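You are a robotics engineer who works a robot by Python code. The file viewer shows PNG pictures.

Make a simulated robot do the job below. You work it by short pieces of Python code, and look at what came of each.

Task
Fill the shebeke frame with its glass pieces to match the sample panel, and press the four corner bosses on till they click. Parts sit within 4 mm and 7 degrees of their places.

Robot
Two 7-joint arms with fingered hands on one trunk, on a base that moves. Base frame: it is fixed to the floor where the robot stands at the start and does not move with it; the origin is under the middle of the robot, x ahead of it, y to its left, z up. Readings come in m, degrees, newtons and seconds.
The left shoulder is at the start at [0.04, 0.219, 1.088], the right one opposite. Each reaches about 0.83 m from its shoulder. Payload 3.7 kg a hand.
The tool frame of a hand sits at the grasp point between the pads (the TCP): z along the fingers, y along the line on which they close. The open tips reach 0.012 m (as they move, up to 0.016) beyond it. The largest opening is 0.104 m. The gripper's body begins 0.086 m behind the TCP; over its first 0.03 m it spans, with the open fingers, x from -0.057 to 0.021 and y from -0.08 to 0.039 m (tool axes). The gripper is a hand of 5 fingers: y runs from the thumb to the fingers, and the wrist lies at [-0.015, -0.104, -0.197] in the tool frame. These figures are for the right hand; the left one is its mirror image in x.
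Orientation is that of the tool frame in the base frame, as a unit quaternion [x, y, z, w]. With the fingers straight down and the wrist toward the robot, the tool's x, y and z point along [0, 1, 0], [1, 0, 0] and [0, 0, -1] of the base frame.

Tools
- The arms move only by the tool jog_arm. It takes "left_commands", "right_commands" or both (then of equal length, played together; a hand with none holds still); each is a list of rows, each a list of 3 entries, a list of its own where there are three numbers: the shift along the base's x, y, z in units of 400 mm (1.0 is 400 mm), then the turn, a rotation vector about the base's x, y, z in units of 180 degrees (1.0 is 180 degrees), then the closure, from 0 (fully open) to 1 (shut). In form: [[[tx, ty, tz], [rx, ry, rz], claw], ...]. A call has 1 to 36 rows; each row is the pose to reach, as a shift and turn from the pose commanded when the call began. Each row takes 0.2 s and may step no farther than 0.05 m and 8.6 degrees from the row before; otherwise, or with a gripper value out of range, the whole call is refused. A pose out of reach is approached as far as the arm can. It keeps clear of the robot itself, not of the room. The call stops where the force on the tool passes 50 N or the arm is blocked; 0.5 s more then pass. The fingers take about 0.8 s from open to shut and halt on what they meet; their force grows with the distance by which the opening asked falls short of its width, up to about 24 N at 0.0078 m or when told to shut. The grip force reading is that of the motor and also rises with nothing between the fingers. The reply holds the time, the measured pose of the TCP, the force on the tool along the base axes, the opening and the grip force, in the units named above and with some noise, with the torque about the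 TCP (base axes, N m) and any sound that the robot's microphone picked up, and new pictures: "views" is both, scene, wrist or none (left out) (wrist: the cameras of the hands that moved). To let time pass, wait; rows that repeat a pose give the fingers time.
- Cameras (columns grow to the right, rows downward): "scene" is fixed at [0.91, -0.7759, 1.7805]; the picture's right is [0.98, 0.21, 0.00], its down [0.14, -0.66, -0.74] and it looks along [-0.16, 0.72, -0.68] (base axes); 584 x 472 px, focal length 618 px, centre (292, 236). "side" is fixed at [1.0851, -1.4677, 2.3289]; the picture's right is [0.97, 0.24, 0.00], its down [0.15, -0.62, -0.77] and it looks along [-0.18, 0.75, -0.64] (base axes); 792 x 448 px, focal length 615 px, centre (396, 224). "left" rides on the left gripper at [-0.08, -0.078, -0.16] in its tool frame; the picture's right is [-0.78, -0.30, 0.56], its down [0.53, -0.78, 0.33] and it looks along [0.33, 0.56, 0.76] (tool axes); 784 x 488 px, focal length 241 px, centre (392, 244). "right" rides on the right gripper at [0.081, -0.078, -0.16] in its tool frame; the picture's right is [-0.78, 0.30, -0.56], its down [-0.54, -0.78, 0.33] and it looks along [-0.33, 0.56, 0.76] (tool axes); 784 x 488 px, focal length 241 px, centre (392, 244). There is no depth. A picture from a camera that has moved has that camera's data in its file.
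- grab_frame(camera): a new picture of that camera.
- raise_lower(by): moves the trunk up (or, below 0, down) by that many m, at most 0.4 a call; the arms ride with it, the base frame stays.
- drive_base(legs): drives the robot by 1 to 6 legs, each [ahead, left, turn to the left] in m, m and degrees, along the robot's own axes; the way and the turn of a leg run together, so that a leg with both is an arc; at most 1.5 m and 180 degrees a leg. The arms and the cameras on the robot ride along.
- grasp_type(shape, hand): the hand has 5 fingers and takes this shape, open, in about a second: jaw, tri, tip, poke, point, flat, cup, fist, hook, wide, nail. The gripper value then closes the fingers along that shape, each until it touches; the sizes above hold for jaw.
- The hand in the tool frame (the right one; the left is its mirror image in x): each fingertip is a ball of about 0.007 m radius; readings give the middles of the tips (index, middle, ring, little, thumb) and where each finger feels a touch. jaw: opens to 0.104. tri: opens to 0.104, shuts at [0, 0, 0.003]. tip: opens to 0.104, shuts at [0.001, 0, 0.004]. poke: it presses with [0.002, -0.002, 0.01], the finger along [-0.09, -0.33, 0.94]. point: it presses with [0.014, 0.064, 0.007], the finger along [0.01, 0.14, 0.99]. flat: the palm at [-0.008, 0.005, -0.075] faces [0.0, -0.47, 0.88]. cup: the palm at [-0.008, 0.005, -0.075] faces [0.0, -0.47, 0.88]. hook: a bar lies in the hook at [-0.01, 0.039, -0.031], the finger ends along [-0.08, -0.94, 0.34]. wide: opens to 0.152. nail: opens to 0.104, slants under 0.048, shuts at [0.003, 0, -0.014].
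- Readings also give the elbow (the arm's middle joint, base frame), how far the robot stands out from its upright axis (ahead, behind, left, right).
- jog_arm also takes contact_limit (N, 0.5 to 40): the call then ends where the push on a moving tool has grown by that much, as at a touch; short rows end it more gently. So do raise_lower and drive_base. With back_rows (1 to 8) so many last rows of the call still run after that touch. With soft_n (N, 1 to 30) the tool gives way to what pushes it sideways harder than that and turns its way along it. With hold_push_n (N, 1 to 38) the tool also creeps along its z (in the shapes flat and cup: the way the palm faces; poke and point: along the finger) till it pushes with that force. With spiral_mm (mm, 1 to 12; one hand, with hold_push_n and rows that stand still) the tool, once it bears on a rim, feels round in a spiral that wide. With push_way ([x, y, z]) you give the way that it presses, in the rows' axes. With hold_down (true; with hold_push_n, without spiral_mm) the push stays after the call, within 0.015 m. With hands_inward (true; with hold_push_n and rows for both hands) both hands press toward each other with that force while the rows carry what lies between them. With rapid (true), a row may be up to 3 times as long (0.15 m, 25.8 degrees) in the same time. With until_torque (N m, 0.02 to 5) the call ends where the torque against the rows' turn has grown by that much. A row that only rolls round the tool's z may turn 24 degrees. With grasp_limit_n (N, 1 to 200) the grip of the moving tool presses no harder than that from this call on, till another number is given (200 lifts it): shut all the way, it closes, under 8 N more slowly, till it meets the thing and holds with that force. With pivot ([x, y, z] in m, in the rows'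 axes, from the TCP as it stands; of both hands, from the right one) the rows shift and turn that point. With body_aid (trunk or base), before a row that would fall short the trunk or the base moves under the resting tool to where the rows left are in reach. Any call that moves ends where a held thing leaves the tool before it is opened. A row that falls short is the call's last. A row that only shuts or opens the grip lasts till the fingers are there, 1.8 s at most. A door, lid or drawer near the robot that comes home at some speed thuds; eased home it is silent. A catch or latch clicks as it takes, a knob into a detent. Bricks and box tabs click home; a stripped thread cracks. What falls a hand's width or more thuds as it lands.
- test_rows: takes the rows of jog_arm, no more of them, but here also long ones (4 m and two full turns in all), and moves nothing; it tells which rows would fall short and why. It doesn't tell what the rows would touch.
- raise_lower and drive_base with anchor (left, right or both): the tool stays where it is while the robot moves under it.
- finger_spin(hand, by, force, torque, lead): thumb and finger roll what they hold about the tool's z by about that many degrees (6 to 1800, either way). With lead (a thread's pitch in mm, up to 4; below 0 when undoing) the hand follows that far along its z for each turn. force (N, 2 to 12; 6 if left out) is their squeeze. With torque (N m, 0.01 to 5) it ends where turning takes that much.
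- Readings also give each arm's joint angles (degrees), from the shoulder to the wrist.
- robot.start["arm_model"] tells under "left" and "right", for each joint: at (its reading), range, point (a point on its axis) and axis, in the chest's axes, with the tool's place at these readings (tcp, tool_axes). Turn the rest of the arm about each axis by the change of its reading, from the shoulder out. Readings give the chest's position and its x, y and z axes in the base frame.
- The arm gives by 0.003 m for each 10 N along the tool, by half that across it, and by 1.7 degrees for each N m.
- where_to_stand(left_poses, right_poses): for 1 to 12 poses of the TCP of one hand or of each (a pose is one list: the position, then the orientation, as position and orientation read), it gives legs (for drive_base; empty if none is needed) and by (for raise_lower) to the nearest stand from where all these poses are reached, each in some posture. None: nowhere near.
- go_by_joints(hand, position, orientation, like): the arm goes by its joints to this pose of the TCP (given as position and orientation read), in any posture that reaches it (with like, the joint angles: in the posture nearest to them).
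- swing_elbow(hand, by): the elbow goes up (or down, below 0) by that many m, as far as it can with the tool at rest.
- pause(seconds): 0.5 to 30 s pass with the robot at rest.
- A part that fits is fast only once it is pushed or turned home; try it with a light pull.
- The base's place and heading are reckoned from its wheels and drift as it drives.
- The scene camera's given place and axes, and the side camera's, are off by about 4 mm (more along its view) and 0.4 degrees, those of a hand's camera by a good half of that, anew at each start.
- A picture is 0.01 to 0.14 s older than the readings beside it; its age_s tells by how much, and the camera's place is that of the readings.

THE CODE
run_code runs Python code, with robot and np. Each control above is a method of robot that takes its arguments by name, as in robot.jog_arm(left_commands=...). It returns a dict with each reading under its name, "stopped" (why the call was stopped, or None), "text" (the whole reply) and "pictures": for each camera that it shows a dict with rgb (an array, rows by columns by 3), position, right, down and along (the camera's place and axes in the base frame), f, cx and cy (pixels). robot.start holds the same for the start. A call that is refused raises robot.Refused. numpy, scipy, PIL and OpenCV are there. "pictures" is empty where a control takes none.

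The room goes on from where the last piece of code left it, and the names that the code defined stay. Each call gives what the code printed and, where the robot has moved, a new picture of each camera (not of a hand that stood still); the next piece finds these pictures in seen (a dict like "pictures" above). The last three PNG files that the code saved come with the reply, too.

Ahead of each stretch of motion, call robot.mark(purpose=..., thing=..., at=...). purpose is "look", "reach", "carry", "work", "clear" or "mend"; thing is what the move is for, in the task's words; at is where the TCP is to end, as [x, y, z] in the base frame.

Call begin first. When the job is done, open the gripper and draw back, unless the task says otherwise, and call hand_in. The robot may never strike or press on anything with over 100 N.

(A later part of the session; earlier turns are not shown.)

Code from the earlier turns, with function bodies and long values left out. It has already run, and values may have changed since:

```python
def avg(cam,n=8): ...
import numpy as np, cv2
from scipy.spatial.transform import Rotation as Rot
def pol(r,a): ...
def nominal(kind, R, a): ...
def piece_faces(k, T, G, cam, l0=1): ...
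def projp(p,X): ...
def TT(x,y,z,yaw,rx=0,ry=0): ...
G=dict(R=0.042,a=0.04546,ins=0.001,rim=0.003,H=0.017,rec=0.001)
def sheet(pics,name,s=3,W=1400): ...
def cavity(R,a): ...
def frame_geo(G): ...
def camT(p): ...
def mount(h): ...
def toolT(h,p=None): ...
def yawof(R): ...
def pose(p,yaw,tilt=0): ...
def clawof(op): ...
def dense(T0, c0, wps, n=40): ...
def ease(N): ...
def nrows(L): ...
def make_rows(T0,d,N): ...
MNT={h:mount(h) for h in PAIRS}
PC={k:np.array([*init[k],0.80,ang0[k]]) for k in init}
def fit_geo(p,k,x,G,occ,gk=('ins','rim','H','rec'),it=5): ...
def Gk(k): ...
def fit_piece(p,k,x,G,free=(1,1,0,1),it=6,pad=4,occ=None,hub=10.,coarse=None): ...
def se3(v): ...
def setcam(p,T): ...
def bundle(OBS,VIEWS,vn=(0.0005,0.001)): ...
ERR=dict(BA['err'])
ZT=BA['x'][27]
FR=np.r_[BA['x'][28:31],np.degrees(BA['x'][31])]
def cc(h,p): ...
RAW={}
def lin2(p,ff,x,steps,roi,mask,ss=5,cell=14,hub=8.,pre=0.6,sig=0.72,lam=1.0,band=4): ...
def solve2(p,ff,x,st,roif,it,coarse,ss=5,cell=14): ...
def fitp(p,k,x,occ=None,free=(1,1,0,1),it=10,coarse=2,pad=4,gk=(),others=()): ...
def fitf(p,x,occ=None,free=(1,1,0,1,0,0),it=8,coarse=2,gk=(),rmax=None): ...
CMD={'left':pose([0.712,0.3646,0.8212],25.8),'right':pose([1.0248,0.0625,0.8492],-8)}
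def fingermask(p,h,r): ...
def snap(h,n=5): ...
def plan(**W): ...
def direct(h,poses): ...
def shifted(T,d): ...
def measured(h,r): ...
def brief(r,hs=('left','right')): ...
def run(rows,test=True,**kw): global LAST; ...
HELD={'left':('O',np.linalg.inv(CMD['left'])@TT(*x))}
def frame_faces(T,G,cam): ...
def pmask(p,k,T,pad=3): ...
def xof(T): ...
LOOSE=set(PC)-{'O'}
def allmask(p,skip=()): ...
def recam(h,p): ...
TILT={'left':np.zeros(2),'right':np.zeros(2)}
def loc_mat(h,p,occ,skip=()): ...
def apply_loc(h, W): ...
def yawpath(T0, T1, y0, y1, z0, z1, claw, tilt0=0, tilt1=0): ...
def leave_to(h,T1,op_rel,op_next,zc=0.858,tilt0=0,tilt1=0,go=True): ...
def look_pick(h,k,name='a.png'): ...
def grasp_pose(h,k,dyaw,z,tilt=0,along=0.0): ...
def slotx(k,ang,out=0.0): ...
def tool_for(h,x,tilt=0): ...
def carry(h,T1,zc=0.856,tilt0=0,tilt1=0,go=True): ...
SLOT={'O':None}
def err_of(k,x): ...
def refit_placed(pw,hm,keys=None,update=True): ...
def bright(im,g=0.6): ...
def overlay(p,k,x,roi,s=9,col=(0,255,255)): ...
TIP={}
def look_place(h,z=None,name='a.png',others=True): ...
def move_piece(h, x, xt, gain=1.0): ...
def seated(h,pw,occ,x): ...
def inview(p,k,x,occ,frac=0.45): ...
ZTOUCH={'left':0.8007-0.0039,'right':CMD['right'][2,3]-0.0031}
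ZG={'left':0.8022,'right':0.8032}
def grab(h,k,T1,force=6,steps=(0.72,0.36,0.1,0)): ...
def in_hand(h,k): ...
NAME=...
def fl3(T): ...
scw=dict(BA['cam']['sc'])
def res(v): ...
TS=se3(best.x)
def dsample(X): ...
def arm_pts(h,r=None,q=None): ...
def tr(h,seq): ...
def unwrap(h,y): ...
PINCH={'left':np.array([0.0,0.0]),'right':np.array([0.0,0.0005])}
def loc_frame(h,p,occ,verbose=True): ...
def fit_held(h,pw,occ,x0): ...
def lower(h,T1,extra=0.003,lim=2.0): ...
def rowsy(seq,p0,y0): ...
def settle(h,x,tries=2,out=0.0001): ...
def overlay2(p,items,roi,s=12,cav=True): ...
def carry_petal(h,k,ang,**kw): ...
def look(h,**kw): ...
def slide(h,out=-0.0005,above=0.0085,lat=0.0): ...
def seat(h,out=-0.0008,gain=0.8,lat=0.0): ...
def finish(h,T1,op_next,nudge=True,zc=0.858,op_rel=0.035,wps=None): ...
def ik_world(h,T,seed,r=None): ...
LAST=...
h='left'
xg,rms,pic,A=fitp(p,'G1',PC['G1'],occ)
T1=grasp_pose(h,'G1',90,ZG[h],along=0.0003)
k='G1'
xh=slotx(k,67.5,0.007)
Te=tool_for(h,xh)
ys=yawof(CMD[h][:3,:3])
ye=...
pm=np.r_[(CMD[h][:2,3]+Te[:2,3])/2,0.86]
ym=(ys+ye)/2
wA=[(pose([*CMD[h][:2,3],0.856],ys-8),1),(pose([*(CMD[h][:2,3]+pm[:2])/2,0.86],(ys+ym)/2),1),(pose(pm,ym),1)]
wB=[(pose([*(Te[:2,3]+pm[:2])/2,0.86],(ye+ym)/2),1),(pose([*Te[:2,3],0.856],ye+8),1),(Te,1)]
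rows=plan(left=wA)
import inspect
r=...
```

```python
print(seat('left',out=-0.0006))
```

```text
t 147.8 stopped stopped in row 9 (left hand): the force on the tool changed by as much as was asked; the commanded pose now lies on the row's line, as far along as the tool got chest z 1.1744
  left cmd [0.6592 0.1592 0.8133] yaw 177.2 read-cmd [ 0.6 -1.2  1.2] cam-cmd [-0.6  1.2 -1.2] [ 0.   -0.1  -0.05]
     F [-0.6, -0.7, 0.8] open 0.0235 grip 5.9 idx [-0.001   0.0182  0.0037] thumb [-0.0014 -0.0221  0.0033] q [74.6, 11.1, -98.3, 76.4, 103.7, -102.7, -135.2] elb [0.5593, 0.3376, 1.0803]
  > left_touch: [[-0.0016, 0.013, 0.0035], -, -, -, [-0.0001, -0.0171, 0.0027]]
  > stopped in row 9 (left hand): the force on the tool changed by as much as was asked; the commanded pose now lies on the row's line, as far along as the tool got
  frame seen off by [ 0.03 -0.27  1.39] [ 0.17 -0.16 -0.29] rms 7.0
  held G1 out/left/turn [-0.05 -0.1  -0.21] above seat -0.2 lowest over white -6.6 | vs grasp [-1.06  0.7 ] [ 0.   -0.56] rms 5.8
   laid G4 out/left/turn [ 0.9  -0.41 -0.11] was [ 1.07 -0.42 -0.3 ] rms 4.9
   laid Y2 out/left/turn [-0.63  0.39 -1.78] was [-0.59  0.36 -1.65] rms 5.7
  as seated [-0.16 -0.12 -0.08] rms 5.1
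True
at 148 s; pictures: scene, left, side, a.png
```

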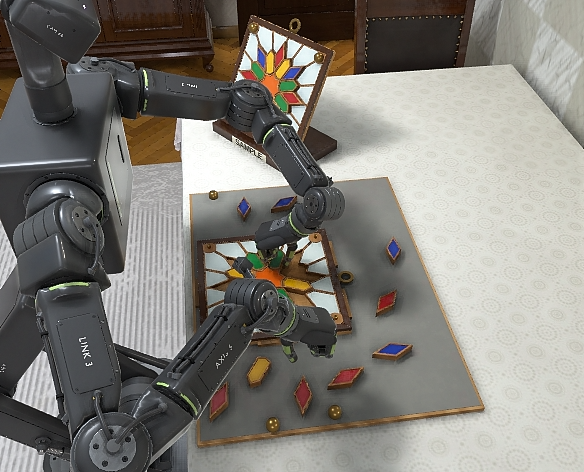

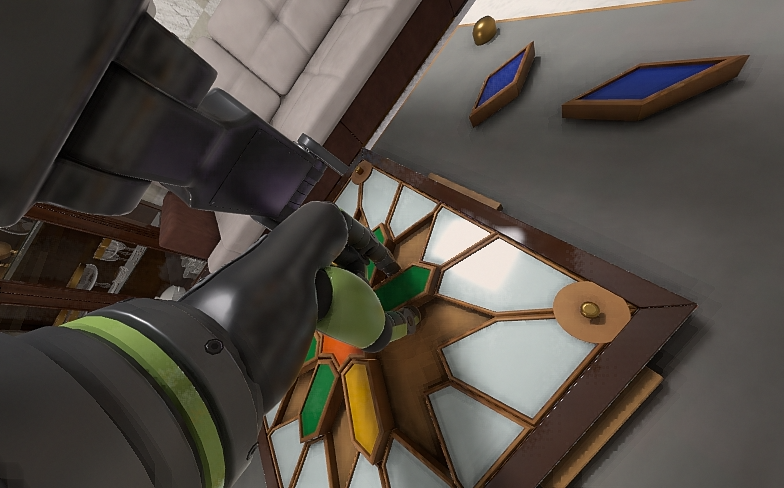

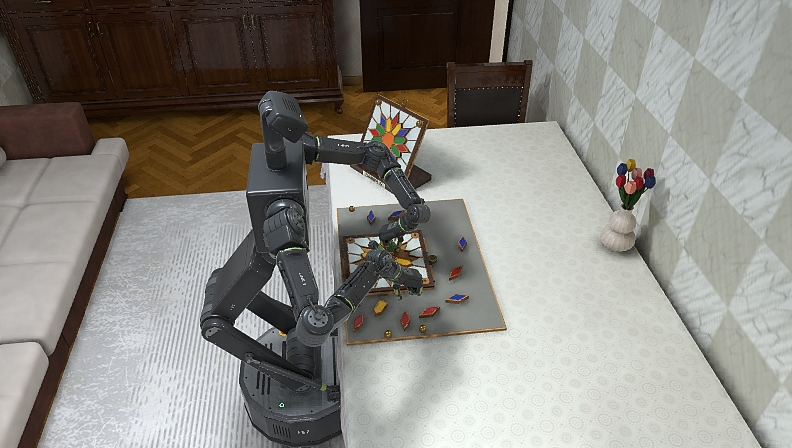

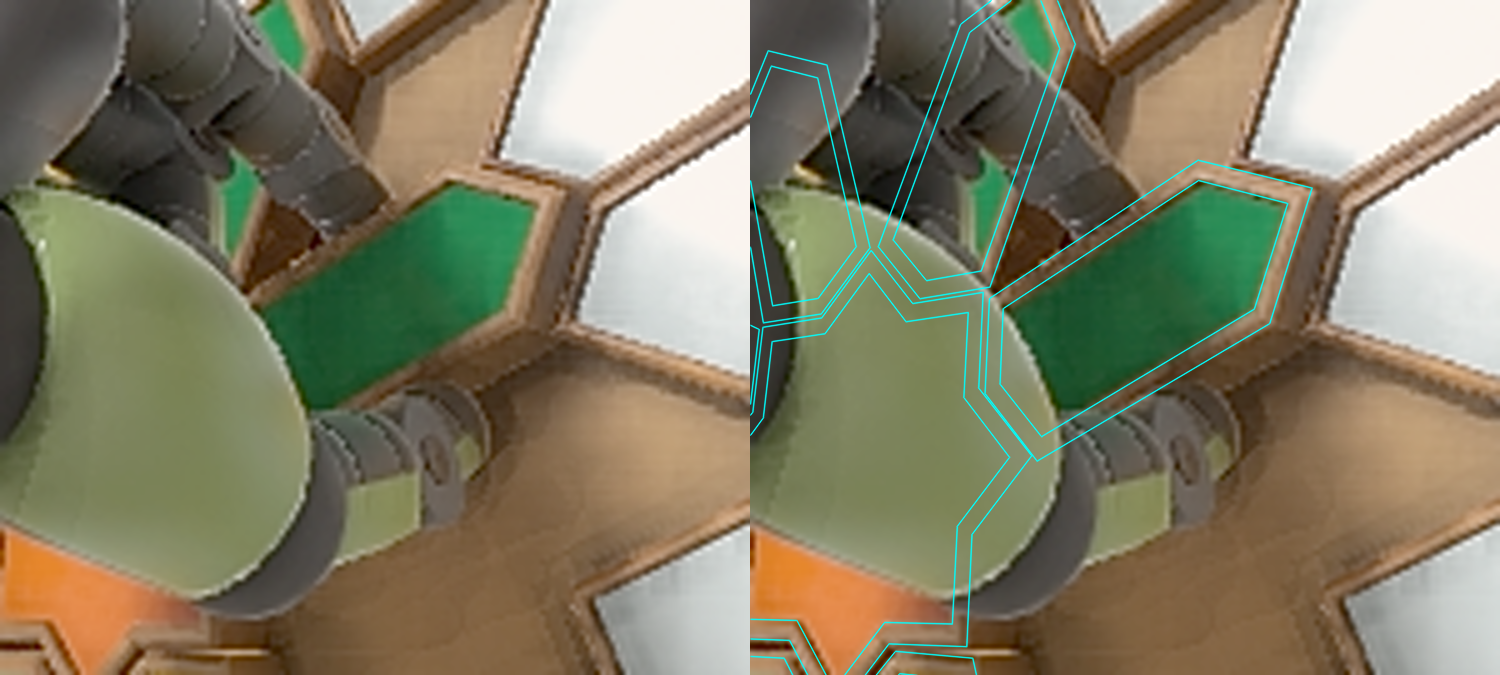

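```python
import types
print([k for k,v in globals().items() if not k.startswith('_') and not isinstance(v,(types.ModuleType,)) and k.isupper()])
print(G)
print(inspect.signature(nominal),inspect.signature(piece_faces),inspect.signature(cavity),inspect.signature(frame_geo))
for k in ['B1','Y3','O']:
    F_,top,bot=piece_faces(k,np.eye(4),G,np.array([0,0,1.]))
    print(k,np.round(top*1000,1),np.round(bot[:1]*1000,1), (slotx(k,0)-[*FR[:3],FR[3]]) if k!='O' else '')
print(np.round(frame_geo(G)[0]*1000,1))
print(LAST['text'])
print(NAME,ZG,ZTOUCH,TIP)
```

```text
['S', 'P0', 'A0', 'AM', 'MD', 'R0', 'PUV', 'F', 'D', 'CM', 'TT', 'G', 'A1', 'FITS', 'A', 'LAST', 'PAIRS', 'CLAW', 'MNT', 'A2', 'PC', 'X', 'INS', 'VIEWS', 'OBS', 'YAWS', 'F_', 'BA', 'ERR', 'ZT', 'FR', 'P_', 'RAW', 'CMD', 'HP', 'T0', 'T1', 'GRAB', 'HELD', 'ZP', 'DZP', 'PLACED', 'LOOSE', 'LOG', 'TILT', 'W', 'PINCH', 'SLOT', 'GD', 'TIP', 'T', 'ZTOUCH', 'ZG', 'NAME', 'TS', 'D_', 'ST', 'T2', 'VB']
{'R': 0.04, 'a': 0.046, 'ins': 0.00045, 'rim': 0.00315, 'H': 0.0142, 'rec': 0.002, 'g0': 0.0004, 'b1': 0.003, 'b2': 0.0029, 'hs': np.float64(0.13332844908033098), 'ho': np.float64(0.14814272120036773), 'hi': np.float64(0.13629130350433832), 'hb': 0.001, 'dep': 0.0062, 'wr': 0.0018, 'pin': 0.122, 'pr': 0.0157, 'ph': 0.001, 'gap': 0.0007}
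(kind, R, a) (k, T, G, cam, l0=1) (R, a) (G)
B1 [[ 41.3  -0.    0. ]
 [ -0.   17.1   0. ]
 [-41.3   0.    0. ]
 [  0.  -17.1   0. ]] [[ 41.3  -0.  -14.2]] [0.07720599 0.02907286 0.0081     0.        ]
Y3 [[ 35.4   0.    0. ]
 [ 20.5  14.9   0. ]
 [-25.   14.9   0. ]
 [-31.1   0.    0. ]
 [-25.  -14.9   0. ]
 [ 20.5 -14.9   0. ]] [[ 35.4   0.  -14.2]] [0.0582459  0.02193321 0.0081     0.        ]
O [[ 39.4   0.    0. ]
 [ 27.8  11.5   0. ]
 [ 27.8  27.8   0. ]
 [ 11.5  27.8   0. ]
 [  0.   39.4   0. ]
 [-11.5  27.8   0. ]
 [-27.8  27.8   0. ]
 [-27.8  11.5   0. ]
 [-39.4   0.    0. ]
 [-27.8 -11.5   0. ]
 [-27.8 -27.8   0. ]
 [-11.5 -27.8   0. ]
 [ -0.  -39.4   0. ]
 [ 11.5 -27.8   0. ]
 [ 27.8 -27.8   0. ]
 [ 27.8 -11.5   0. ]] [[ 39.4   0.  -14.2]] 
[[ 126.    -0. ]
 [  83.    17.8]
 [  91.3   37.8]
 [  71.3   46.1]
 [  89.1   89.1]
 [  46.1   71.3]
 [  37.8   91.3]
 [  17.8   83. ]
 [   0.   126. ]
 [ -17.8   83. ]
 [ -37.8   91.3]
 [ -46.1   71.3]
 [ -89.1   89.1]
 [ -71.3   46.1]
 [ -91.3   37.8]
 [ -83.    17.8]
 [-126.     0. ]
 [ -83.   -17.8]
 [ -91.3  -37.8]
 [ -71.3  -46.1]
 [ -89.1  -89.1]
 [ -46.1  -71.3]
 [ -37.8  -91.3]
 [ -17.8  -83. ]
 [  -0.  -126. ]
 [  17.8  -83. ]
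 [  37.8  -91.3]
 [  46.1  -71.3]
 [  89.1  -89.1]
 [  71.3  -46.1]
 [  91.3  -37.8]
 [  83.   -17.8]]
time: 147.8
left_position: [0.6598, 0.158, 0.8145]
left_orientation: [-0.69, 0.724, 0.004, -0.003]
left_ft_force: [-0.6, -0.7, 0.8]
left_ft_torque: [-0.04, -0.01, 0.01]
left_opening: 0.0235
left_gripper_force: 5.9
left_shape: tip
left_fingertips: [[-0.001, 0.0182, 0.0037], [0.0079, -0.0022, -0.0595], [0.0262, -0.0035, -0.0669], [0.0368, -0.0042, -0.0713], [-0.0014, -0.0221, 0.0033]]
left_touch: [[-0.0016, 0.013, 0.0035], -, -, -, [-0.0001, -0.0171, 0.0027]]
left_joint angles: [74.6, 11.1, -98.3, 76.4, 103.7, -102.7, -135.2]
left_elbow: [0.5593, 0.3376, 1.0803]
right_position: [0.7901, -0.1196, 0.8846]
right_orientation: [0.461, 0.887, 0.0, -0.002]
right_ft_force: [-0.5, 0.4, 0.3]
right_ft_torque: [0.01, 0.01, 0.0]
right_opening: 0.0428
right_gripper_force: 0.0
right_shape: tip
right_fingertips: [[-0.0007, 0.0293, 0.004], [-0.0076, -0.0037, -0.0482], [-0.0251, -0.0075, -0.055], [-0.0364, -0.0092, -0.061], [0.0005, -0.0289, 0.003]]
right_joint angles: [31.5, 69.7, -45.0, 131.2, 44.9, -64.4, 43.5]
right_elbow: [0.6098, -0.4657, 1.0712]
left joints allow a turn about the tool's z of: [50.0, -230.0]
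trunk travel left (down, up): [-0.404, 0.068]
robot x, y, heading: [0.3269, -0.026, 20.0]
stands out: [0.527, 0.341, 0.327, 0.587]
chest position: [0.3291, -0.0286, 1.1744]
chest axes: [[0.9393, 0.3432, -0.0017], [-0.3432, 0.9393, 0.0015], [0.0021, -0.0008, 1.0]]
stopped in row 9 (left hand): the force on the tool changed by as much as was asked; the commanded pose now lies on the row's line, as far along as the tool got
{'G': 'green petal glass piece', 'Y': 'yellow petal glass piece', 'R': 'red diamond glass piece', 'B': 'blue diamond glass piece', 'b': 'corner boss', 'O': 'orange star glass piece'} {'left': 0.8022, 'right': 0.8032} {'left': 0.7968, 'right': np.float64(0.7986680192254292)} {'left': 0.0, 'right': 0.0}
at 148 s; pictures: none, as the robot has not moved
```

```python
print(PINCH,TILT)
T=grasp_pose('left','B4',90,0.828,along=0.0115);print(T[:3,3]-PC['B4'][:3],yawof(T[:3,:3]))
T=grasp_pose('left','B4',90,0.828,along=0.0);print(T[:3,3]-PC['B4'][:3],yawof(T[:3,:3]))
def clear_of(h,T,seed):
    o=ik_world(h,T,seed);return o
o=ik_world('left',grasp_pose('left','B4',90,0.803,along=0.0115),LAST['left_joint angles']);print(o)
p0=CMD['left'][:3,3];y0=-182.8
def P3(k,z): return [PC[k][0],PC[k][1],z]
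def S3(ang,z): x=slotx('B1',ang,0.0115);return [x[0],x[1],z]
seq=[([*p0[:2],0.858],y0),(P3('B4',0.858),-164.4),(P3('B4',0.803),-164.4),(P3('B4',0.858),-164.4),(S3(135,0.858),-114.4),(S3(135,0.815),-114.4),(S3(135,0.858),-114.4),(P3('B3',0.858),-38.7),(P3('B3',0.803),-38.7),(P3('B3',0.858),-38.7),(S3(-135,0.858),-24.4),(S3(-135,0.815),-24.4),(S3(-135,0.858),-24.4),(P3('B1',0.858),6.1),(P3('B1',0.803),6.1),(P3('B1',0.858),6.1),(S3(45,0.858),-24.4),(S3(45,0.815),-24.4)]
print(robot.test_rows(left_commands=rowsy(seq,p0,y0))['text'])
```

```text
{'left': array([0., 0.]), 'right': array([0.    , 0.0005])} {'left': array([0., 0.]), 'right': array([0., 0.])}
[-0.00308294  0.01107906  0.02517672] -164.44985648539654
[0.         0.         0.02517672] -164.44985648539654
(array([ 1.28318429,  0.91172509, -1.73653998,  1.75611718,  1.77481791,
       -1.68015705, -2.37398106]), True)
every row is in reach
left fingertips at the last pose, as now bent (base frame): [[0.713, 0.174, 0.813], [0.698, 0.19, 0.876], [0.704, 0.208, 0.883], [0.707, 0.218, 0.888], [0.676, 0.191, 0.814]]
at 148 s; pictures: scene, side
```

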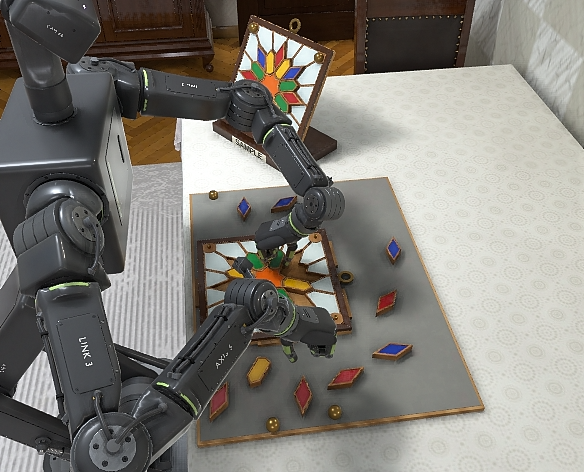

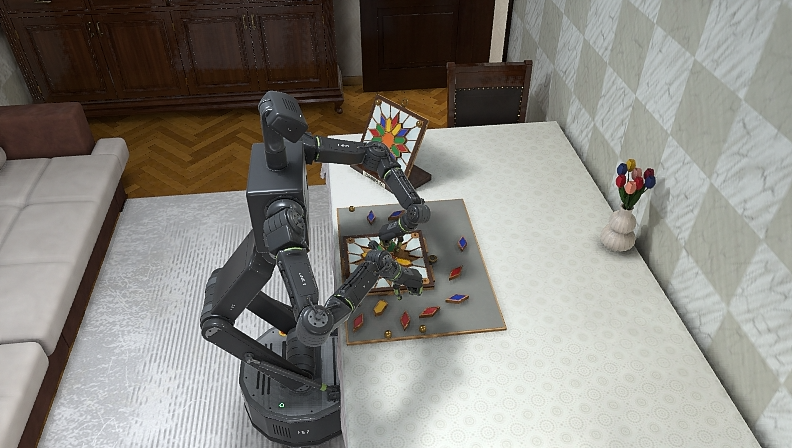

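```python
def armclear(h,T,seed):
    q,ok=ik_world(h,T,seed);ps,ax,tcp=arm_pts(h,q=q)
    pts=np.vstack([np.linspace(ps[i],ps[i+1],8) for i in range(len(ps)-1)]+[(T@MNT[h])[None,:3,3]])
    d=dsample(pts);return ok,np.round(np.degrees(q)),np.round(ps[3],3),np.round(ps[5],3),round(d.min(),3),np.round(pts[d.argmin()],3)
seed=LAST['left_joint angles']
for p,y in seq:
    o=armclear('left',pose(p,y),seed);seed=o[1];print(np.round(p,3),y,o)
print(TS)
```

```text
[0.66  0.161 0.858] -182.8 (True, array([  79.,   14.,  -95.,   82.,  108., -106., -132.]), array([0.56 , 0.346, 1.107]), array([0.763, 0.141, 1.055]), np.float64(0.291), array([0.56 , 0.346, 1.107]))
[0.538 0.33  0.858] -164.4 (True, array([  78.,   53.,  -96.,  106.,  107., -102., -131.]), array([0.395, 0.486, 1.124]), array([0.643, 0.344, 1.055]), np.float64(0.172), array([0.592, 0.428, 1.018]))
[0.538 0.33  0.803] -164.4 (True, array([  73.,   51.,  -98.,  101.,  102.,  -96., -134.]), array([0.402, 0.479, 1.101]), array([0.643, 0.344, 1.   ]), np.float64(0.147), array([0.592, 0.428, 0.963]))
[0.538 0.33  0.858] -164.4 (True, array([  78.,   53.,  -96.,  106.,  107., -102., -131.]), array([0.395, 0.486, 1.124]), array([0.643, 0.344, 1.055]), np.float64(0.172), array([0.592, 0.428, 1.018]))
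[0.574 0.138 0.858] -114.4 (True, array([ 75.,  41., -94., 115., 108., -65., -69.]), array([0.451, 0.455, 1.1  ]), array([0.631, 0.227, 1.055]), np.float64(0.254), array([0.451, 0.455, 1.1  ]))
[0.574 0.138 0.815] -114.4 (True, array([ 71.,  40., -97., 112., 104., -62., -72.]), array([0.452, 0.449, 1.081]), array([0.631, 0.227, 1.012]), np.float64(0.25), array([0.452, 0.449, 1.081]))
[0.574 0.138 0.858] -114.4 (True, array([ 75.,  41., -94., 115., 108., -65., -69.]), array([0.452, 0.455, 1.102]), array([0.631, 0.227, 1.055]), np.float64(0.255), array([0.452, 0.455, 1.102]))
[0.631 0.369 0.858] -38.7 (True, array([ 74.,  74., -92., 109., 100., -41., -34.]), array([0.283, 0.505, 1.138]), array([0.558, 0.446, 1.055]), np.float64(0.174), array([0.584, 0.426, 1.011]))
[0.631 0.369 0.803] -38.7 (True, array([ 68.,  71., -95., 104., 100., -34., -38.]), array([0.297, 0.503, 1.12 ]), array([0.558, 0.446, 1.   ]), np.float64(0.149), array([0.584, 0.426, 0.956]))
[0.631 0.369 0.858] -38.7 (True, array([ 74.,  74., -93., 109., 100., -41., -34.]), array([0.283, 0.505, 1.138]), array([0.558, 0.446, 1.055]), np.float64(0.174), array([0.584, 0.426, 1.011]))
[0.621 0.013 0.858] -24.4 (True, array([ 62.,  19., -93., 131.,  29., -82.,  66.]), array([0.516, 0.362, 1.025]), array([0.532, 0.07 , 1.055]), np.float64(0.259), array([0.516, 0.362, 1.025]))
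[0.621 0.013 0.815] -24.4 (True, array([ 58.,  20., -97., 127.,  22., -77.,  66.]), array([0.502, 0.362, 1.005]), array([0.532, 0.07 , 1.012]), np.float64(0.256), array([0.502, 0.362, 1.005]))
[0.621 0.013 0.858] -24.4 (True, array([ 62.,  19., -93., 131.,  29., -82.,  66.]), array([0.516, 0.361, 1.025]), array([0.532, 0.07 , 1.055]), np.float64(0.259), array([0.516, 0.361, 1.025]))
[0.912 0.262 0.858] 6.1 (True, array([ 73.,  20., -82.,  66.,  52., -55.,  40.]), array([0.535, 0.374, 1.083]), array([0.806, 0.266, 1.055]), np.float64(0.255), array([0.614, 0.355, 1.073]))
[0.912 0.262 0.803] 6.1 (True, array([ 69.,  18., -83.,  60.,  50., -49.,  39.]), array([0.535, 0.361, 1.058]), array([0.806, 0.266, 1.   ]), np.float64(0.249), array([0.626, 0.343, 1.035]))
[0.912 0.262 0.858] 6.1 (True, array([ 73.,  20., -82.,  66.,  52., -55.,  40.]), array([0.535, 0.374, 1.083]), array([0.806, 0.266, 1.055]), np.float64(0.255), array([0.614, 0.355, 1.072]))
[0.699 0.184 0.858] -24.4 (True, array([ 68.,  46., -87., 120.,  49., -55.,  37.]), array([0.421, 0.465, 1.08 ]), array([0.61 , 0.241, 1.055]), np.float64(0.251), array([0.421, 0.465, 1.08 ]))
[0.699 0.184 0.815] -24.4 (True, array([ 63.,  45., -89., 116.,  43., -51.,  37.]), array([0.419, 0.459, 1.061]), array([0.61 , 0.241, 1.012]), np.float64(0.248), array([0.419, 0.459, 1.061]))
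[[ 0.25490491 -0.84466413 -0.47070797  0.52938358]
 [ 0.39032434  0.53524794 -0.74910383  0.66518877]
 [ 0.88468661  0.00722146  0.4661303   0.94536658]
 [ 0.          0.          0.          1.        ]]
at 148 s; pictures: none, as the robot has not moved
```

```python
AL=0.0115
T1=grasp_pose('left','B4',90,0.828,along=AL)
r=finish('left',T1,0.043)
if r is not None and not r['stopped']: look_pick('left','B4')
```

```text
t 150.9 stopped None chest z 1.1748
  left cmd [0.5348 0.3412 0.828 ] yaw -164.4 read-cmd [-1.4 -3.5  1.9] cam-cmd [-0.4 -1.4  2. ] [-0.41  0.24 -0.1 ]
     F [-0.4, -0.1, 0.2] open 0.0408 grip 0.0 idx [-0.0011  0.0285  0.0046] thumb [-0.0006 -0.0291  0.0027] q [78.5, 52.5, -102.6, 102.9, 105.2, -96.2, -134.7] elb [0.3965, 0.4877, 1.1221]
  by ['B3'] hand is off by [-1.27  0.44 -0.07] [-0.    0.    0.01] res 0.01
   B4 [  0.5378   0.3298   0.8028 105.4181] moved [-0.1 -0.3] -0.1 rms 3.7
at 151 s; pictures: scene, left, side, a.png
```

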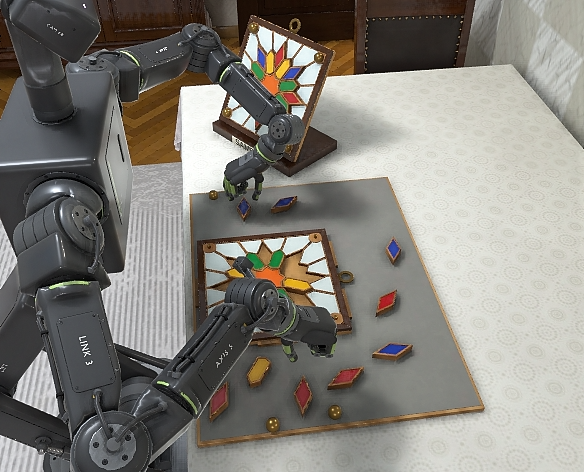

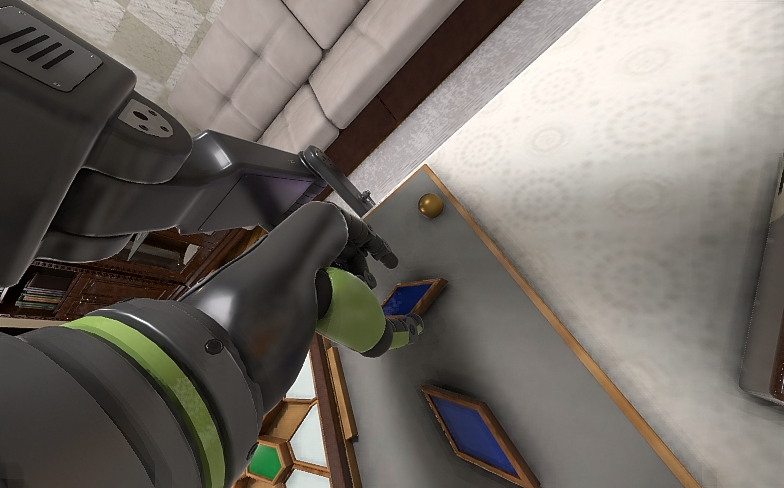

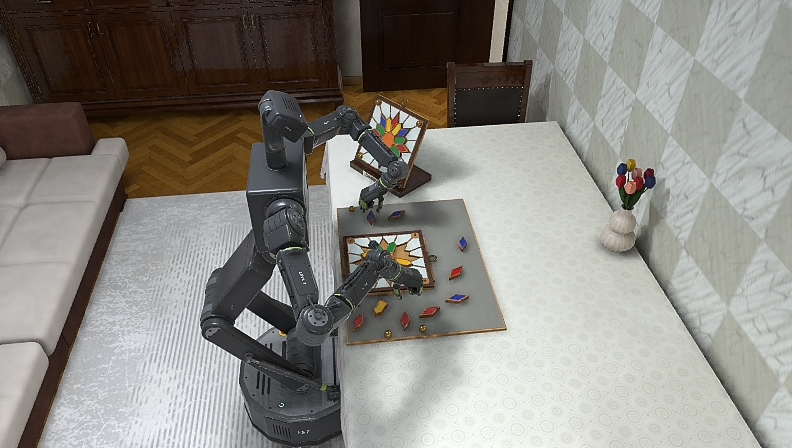

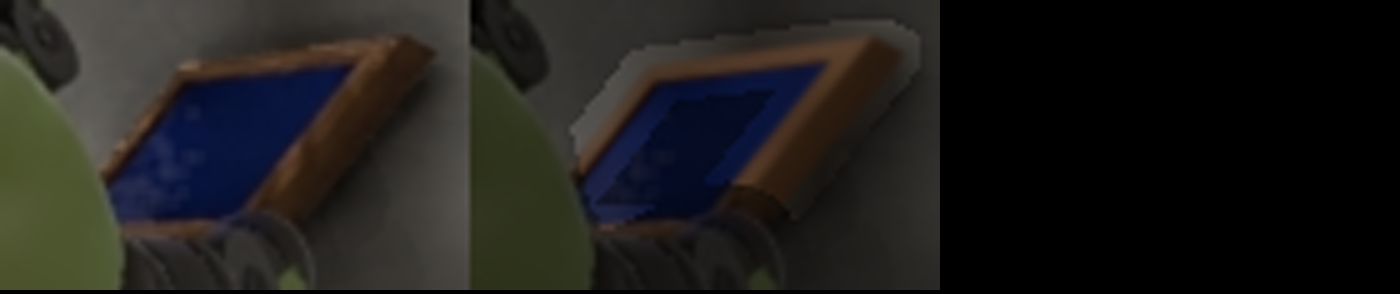

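```python
VBL=[setcam(RAW['left'],CMD['left']@MNT['left']@ERR['left'])]
ZD={'left':0.8033,'right':0.8043}
T1=grasp_pose('left','B4',90,ZD['left'],along=0.0108)
robot.mark(purpose='reach',thing=NAME['B'],at=fl3(T1))
ok=grab('left','B4',T1)
if ok:
    VBL.append(setcam(RAW['left'],CMD['left']@MNT['left']@ERR['left']))
    import time
    for i in range(3):
        time.sleep(0.3)
        p,occ=snap('left',4);x,rms,pic,A=fitp(p,'B4',xof(CMD['left']@HELD['left'][1]),occ,coarse=1)
        print(np.round((np.linalg.inv(CMD['left'])@TT(*x))[:3,3]*1000,2),round(x[3],2),rms)
```

```text
t 153.7 stopped None chest z 1.1748
  left cmd [0.5349 0.3402 0.8033] yaw -164.6 read-cmd [ 0.7 -1.8  3. ] cam-cmd [-0.1 -0.3  2.5] [-0.46  0.21  0.07]
     F [0.0, -0.5, -0.2] open 0.023 grip 5.5 idx [-0.0008  0.0159  0.0028] thumb [-0.001  -0.0157  0.0029] q [75.7, 51.0, -103.2, 100.3, 103.2, -94.1, -136.0] elb [0.3999, 0.4836, 1.1122]
  > left_touch: [[0.0018, 0.0096, 0.0034], -, -, -, [0.0019, -0.0104, 0.0031]]
  by ['B3'] hand is off by [-0.55  0.76 -0.07] [-0.    0.    0.01] res 0.0
  held B4 shift on closing [ 0.65 -1.13] 0.89 in tool [12.94 -0.65  0.4 ] rms 3.5
Traceback (most recent call last):
  File "code88", line 11, in <module>
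    p,occ=snap('left',4);x,rms,pic,A=fitp(p,'B4',xof(CMD['left']@HELD['left'][1]),occ,coarse=1)
                                     ~~~~^^^^^^^^^^^^^^^^^^^^^^^^^^^^^^^^^^^^^^^^^^^^^^^^^^^^^^
ValueError: operands could not be broadcast together with shapes (6,) (4,)
at 154 s; pictures: scene, left, side, a.png
```

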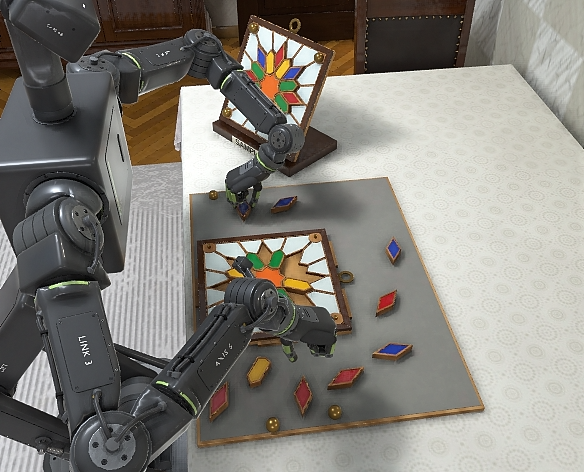

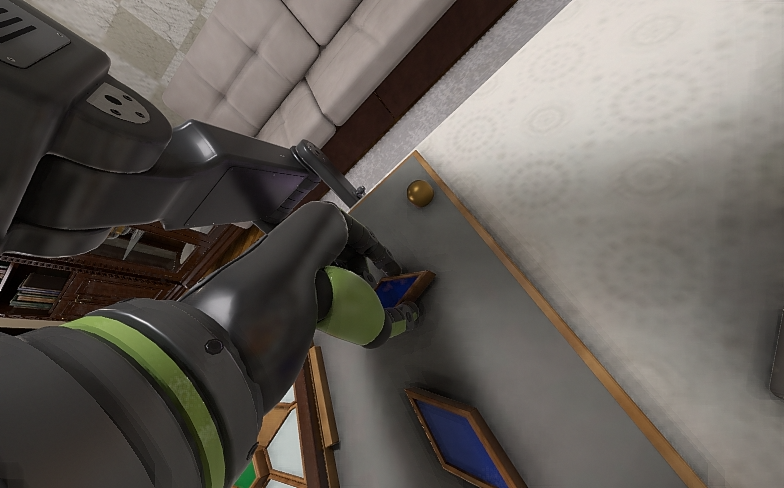

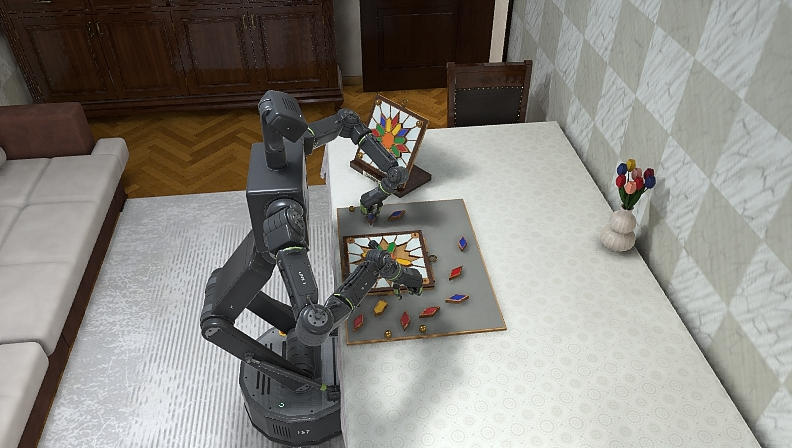

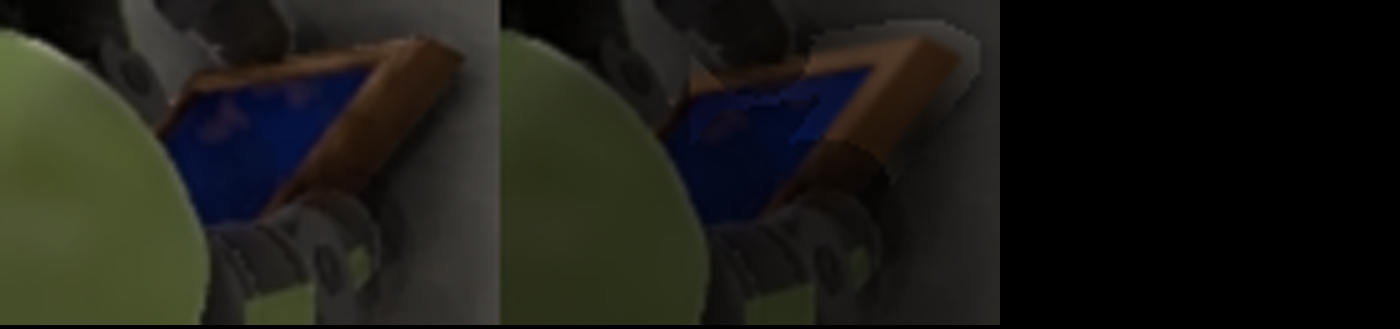

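```python
def creep():
    p,occ=snap('left',8);x,rms,pic,A=fitp(p,'B4',xof(CMD['left']@HELD['left'][1])[:4],occ,coarse=1)
    print(np.round((np.linalg.inv(CMD['left'])@TT(*x))[:3,3]*1000,2),round(x[3],2),rms)
creep()
r=robot.pause(seconds=1.0);print(r['time'],r['left_opening'],r['left_gripper_force'],r['left_fingertips'],r['left_touch'])
creep()
```

```text
[13.04 -0.63  0.4 ] 106.19 3.385974092361249
154.7 0.0165 6.0 [[-0.0013, 0.0122, 0.0021], [0.0093, -0.0029, -0.0581], [0.0243, -0.0059, -0.0651], [0.0378, -0.0062, -0.0698], [-0.0006, -0.0111, 0.0022]] [[0.001, 0.0068, 0.0019], None, None, None, [0.0023, -0.0048, 0.0021]]
[17.16 -5.07  0.4 ] 110.73 3.4677484555226887
at 155 s; pictures: scene, left, side
```

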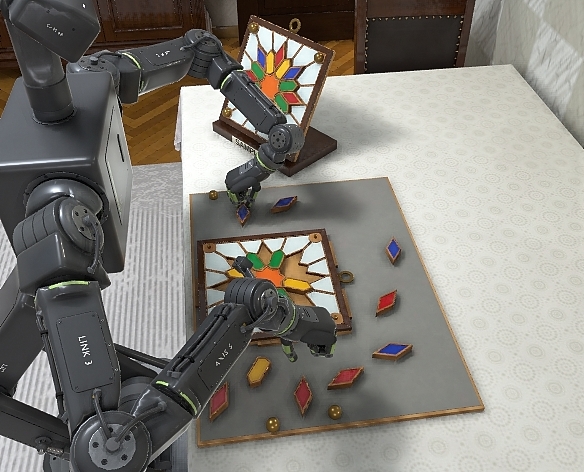

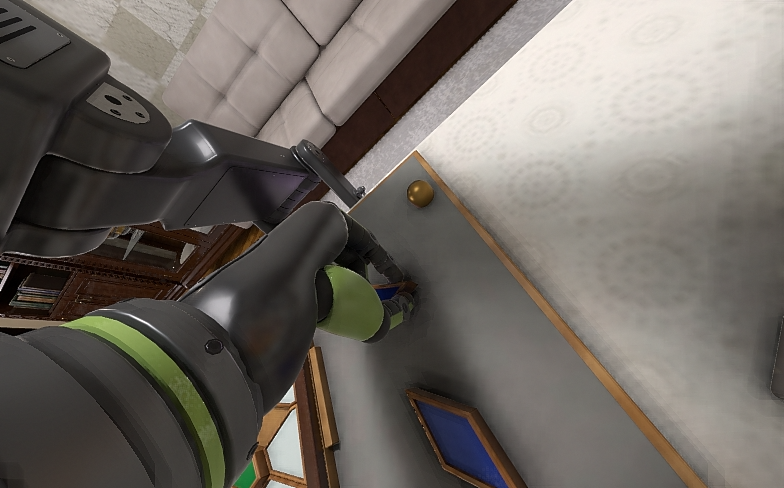

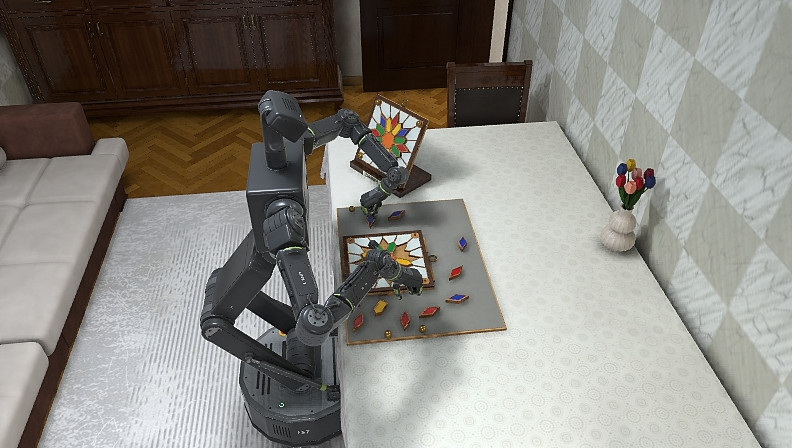

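```python
ps=setcam(avg('scene',8)[0],camT(scw))
x0=PC['B4'].copy();x0[:2]-=pol(0.012,x0[3])
u=projp(ps,x0[:3])[0];o=np.zeros(ps['rgb'].shape[:2],bool);o[:int(u[1])-4]=True
x,rms,pic,A=fitp(ps,'B4',x0,o,coarse=3);print(x,(x-PC['B4'])[:2]*1000,rms)
p,occ=snap('left',8);x2,rms,pic2,A=fitp(p,'B4',x,occ,coarse=0);print(x2,(x2-PC['B4'])[:2]*1000,rms)
sheet([pic,pic2],'a.png',8)
```

```text
[  0.54111155   0.31004357   0.80282328 103.59583206] [  3.29931494 -19.78902956] 5.779094703431198
[  0.5425242    0.31125752   0.80282328 105.92128418] [  4.71196447 -18.57507571] 3.8576152395468397
at 155 s; pictures: a.png
```

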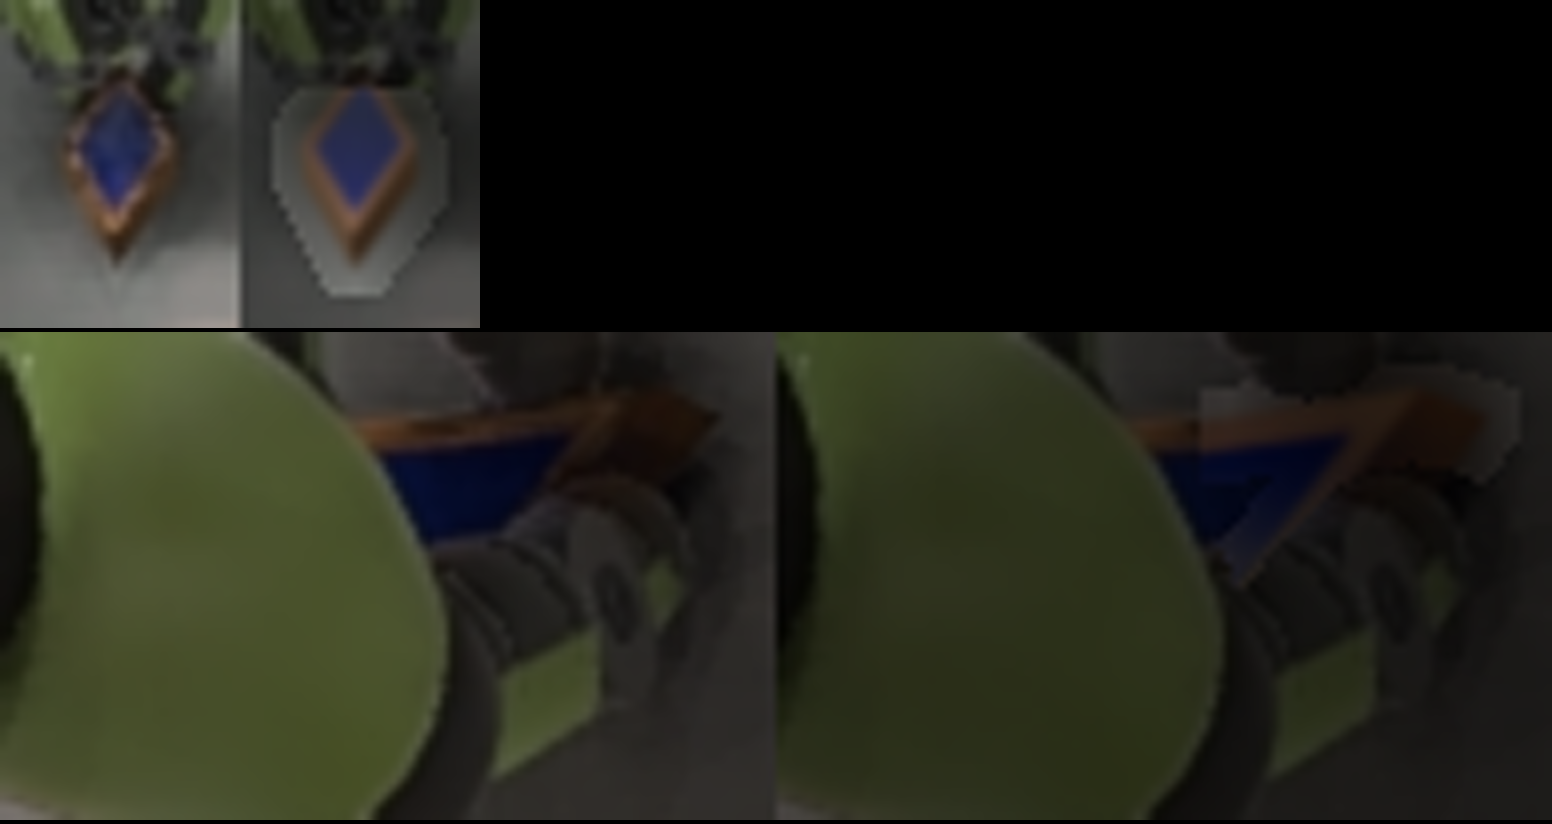

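```python
PC['B4']=np.array([x2[0],x2[1],ZT,105.5]);PC['B4'][:2]-=pol(0.002,105.5)
HELD.pop('left');LOOSE.add('B4')
T1=grasp_pose('left','B4',66.5,0.8040)
robot.mark(purpose='mend',thing=NAME['B'],at=fl3(T1))
c=clawof(0.05);T0=CMD['left'].copy()
def between(T0,T1,f):
    T=T0.copy();T[:3,3]=T0[:3,3]*(1-f)+T1[:3,3]*f;T[:3,:3]=Rot.from_rotvec(f*Rot.from_matrix(T1[:3,:3]@T0[:3,:3].T).as_rotvec()).as_matrix()@T0[:3,:3];return T
r=run(direct('left',[(T0,c)]+[(between(T0,T1,f),c) for f in (0.2,0.5,0.8,1)]))
look_pick('left','B4')
```

```text
t 157.2 stopped None chest z 1.1748
  left cmd [0.5431 0.3093 0.804 ] yaw 172.0 read-cmd [ 1.7 -3.7  1.6] cam-cmd [ 0.8 -2.9  1.1] [-0.18  0.49 -0.16]
     F [-0.2, -0.3, 0.8] open 0.0496 grip 0.0 idx [-0.0003  0.0319  0.0044] thumb [ 0.0006 -0.0335  0.0026] q [76.1, 42.2, -104.9, 104.5, 95.9, -99.7, -143.6] elb [0.4446, 0.4636, 1.1024]
  by ['B3'] hand is off by [ 1.2 -1.2  0. ] [ 0.   -0.   -0.02] res 0.01
   B4 [  0.5411   0.3101   0.8028 103.7301] moved [-1.9  0.8] -1.8 rms 3.5
at 157 s; pictures: scene, left, side, a.png
```

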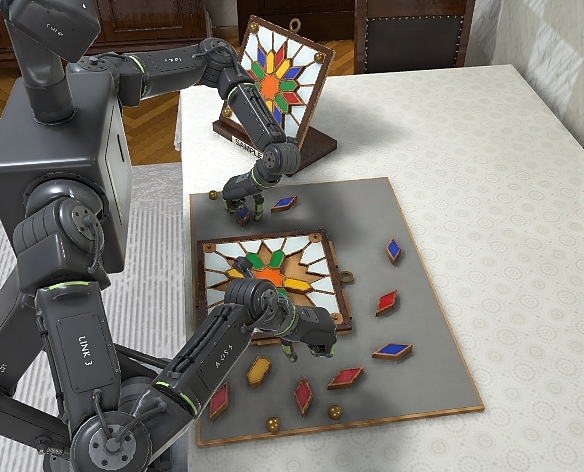

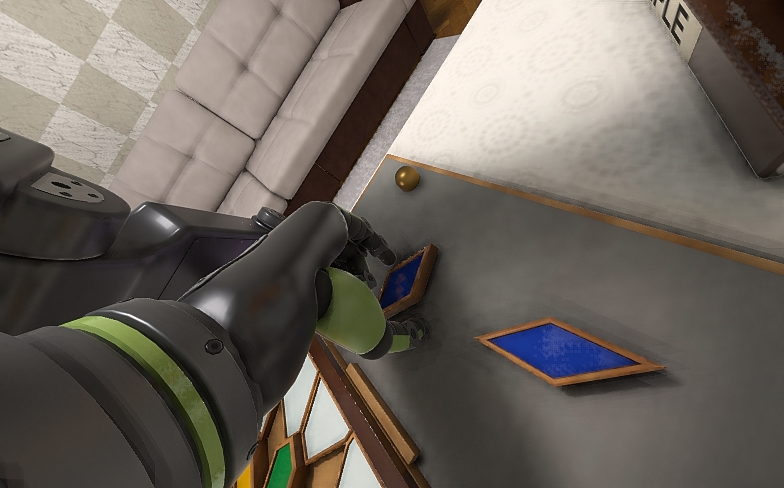

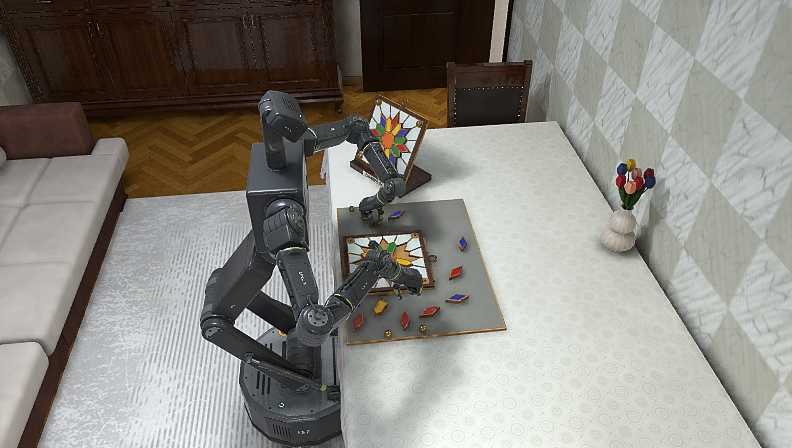

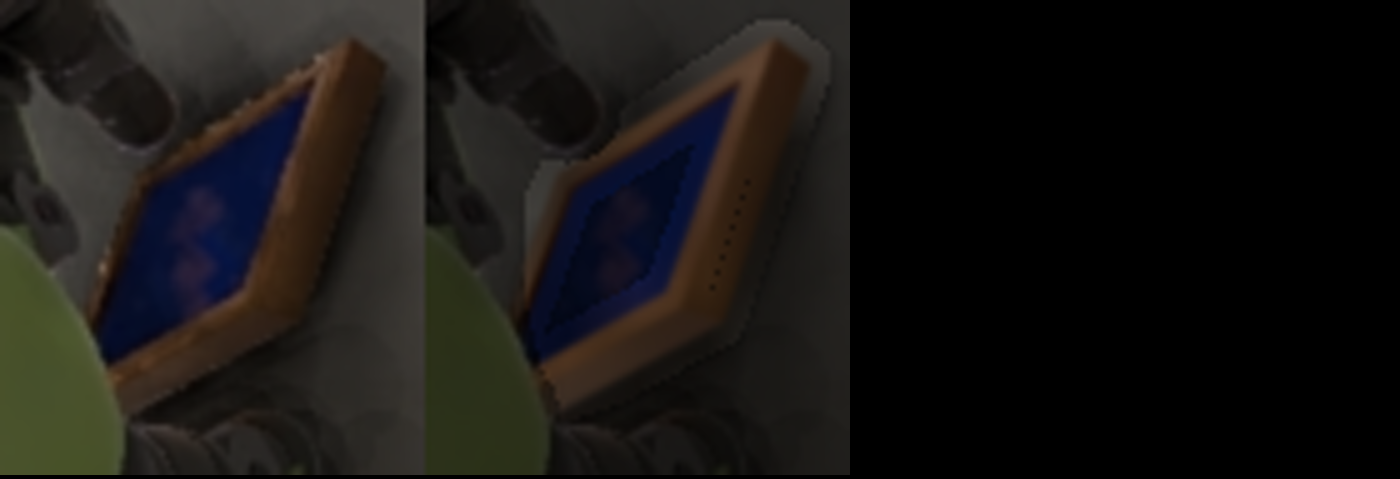

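```python
ZD={'left':0.8035,'right':0.8045}
def dgrasp(h,k,dyaw,z=None,tilt=0):
    T=grasp_pose(h,k,dyaw,ZD[h] if z is None else z,tilt);sx=0.0008 if h=='left' else -0.0003
    return shifted(T,T[:3,0]*[sx,sx,0])
T1=dgrasp('left','B4',67.0)
ok=grab('left','B4',T1,steps=(0,))
```

```text
t 158.8 stopped None chest z 1.1745
  left cmd [0.541  0.3093 0.8035] yaw 170.7 read-cmd [ 0.1 -2.5  2.3] cam-cmd [ 0.7 -0.5  2.2] [-0.17  0.64  0.18]
     F [-0.6, 0.3, 0.5] open 0.0254 grip 6.0 idx [0.0002 0.0189 0.0041] thumb [-0.0006 -0.0237  0.0028] q [77.2, 42.5, -106.5, 105.3, 95.9, -99.1, -144.3] elb [0.4464, 0.467, 1.1069]
  > left_touch: [[-0.0008, 0.0138, 0.0039], -, -, -, [0.0002, -0.0183, 0.0034]]
  by ['B3'] hand is off by [-0.22  0.97 -0.01] [-0.    0.    0.01] res 0.0
  held B4 shift on closing [2.91 0.19] -1.22 in tool [-0.53 -3.22  0.67] rms 3.7
at 159 s; pictures: scene, left, side, a.png
```

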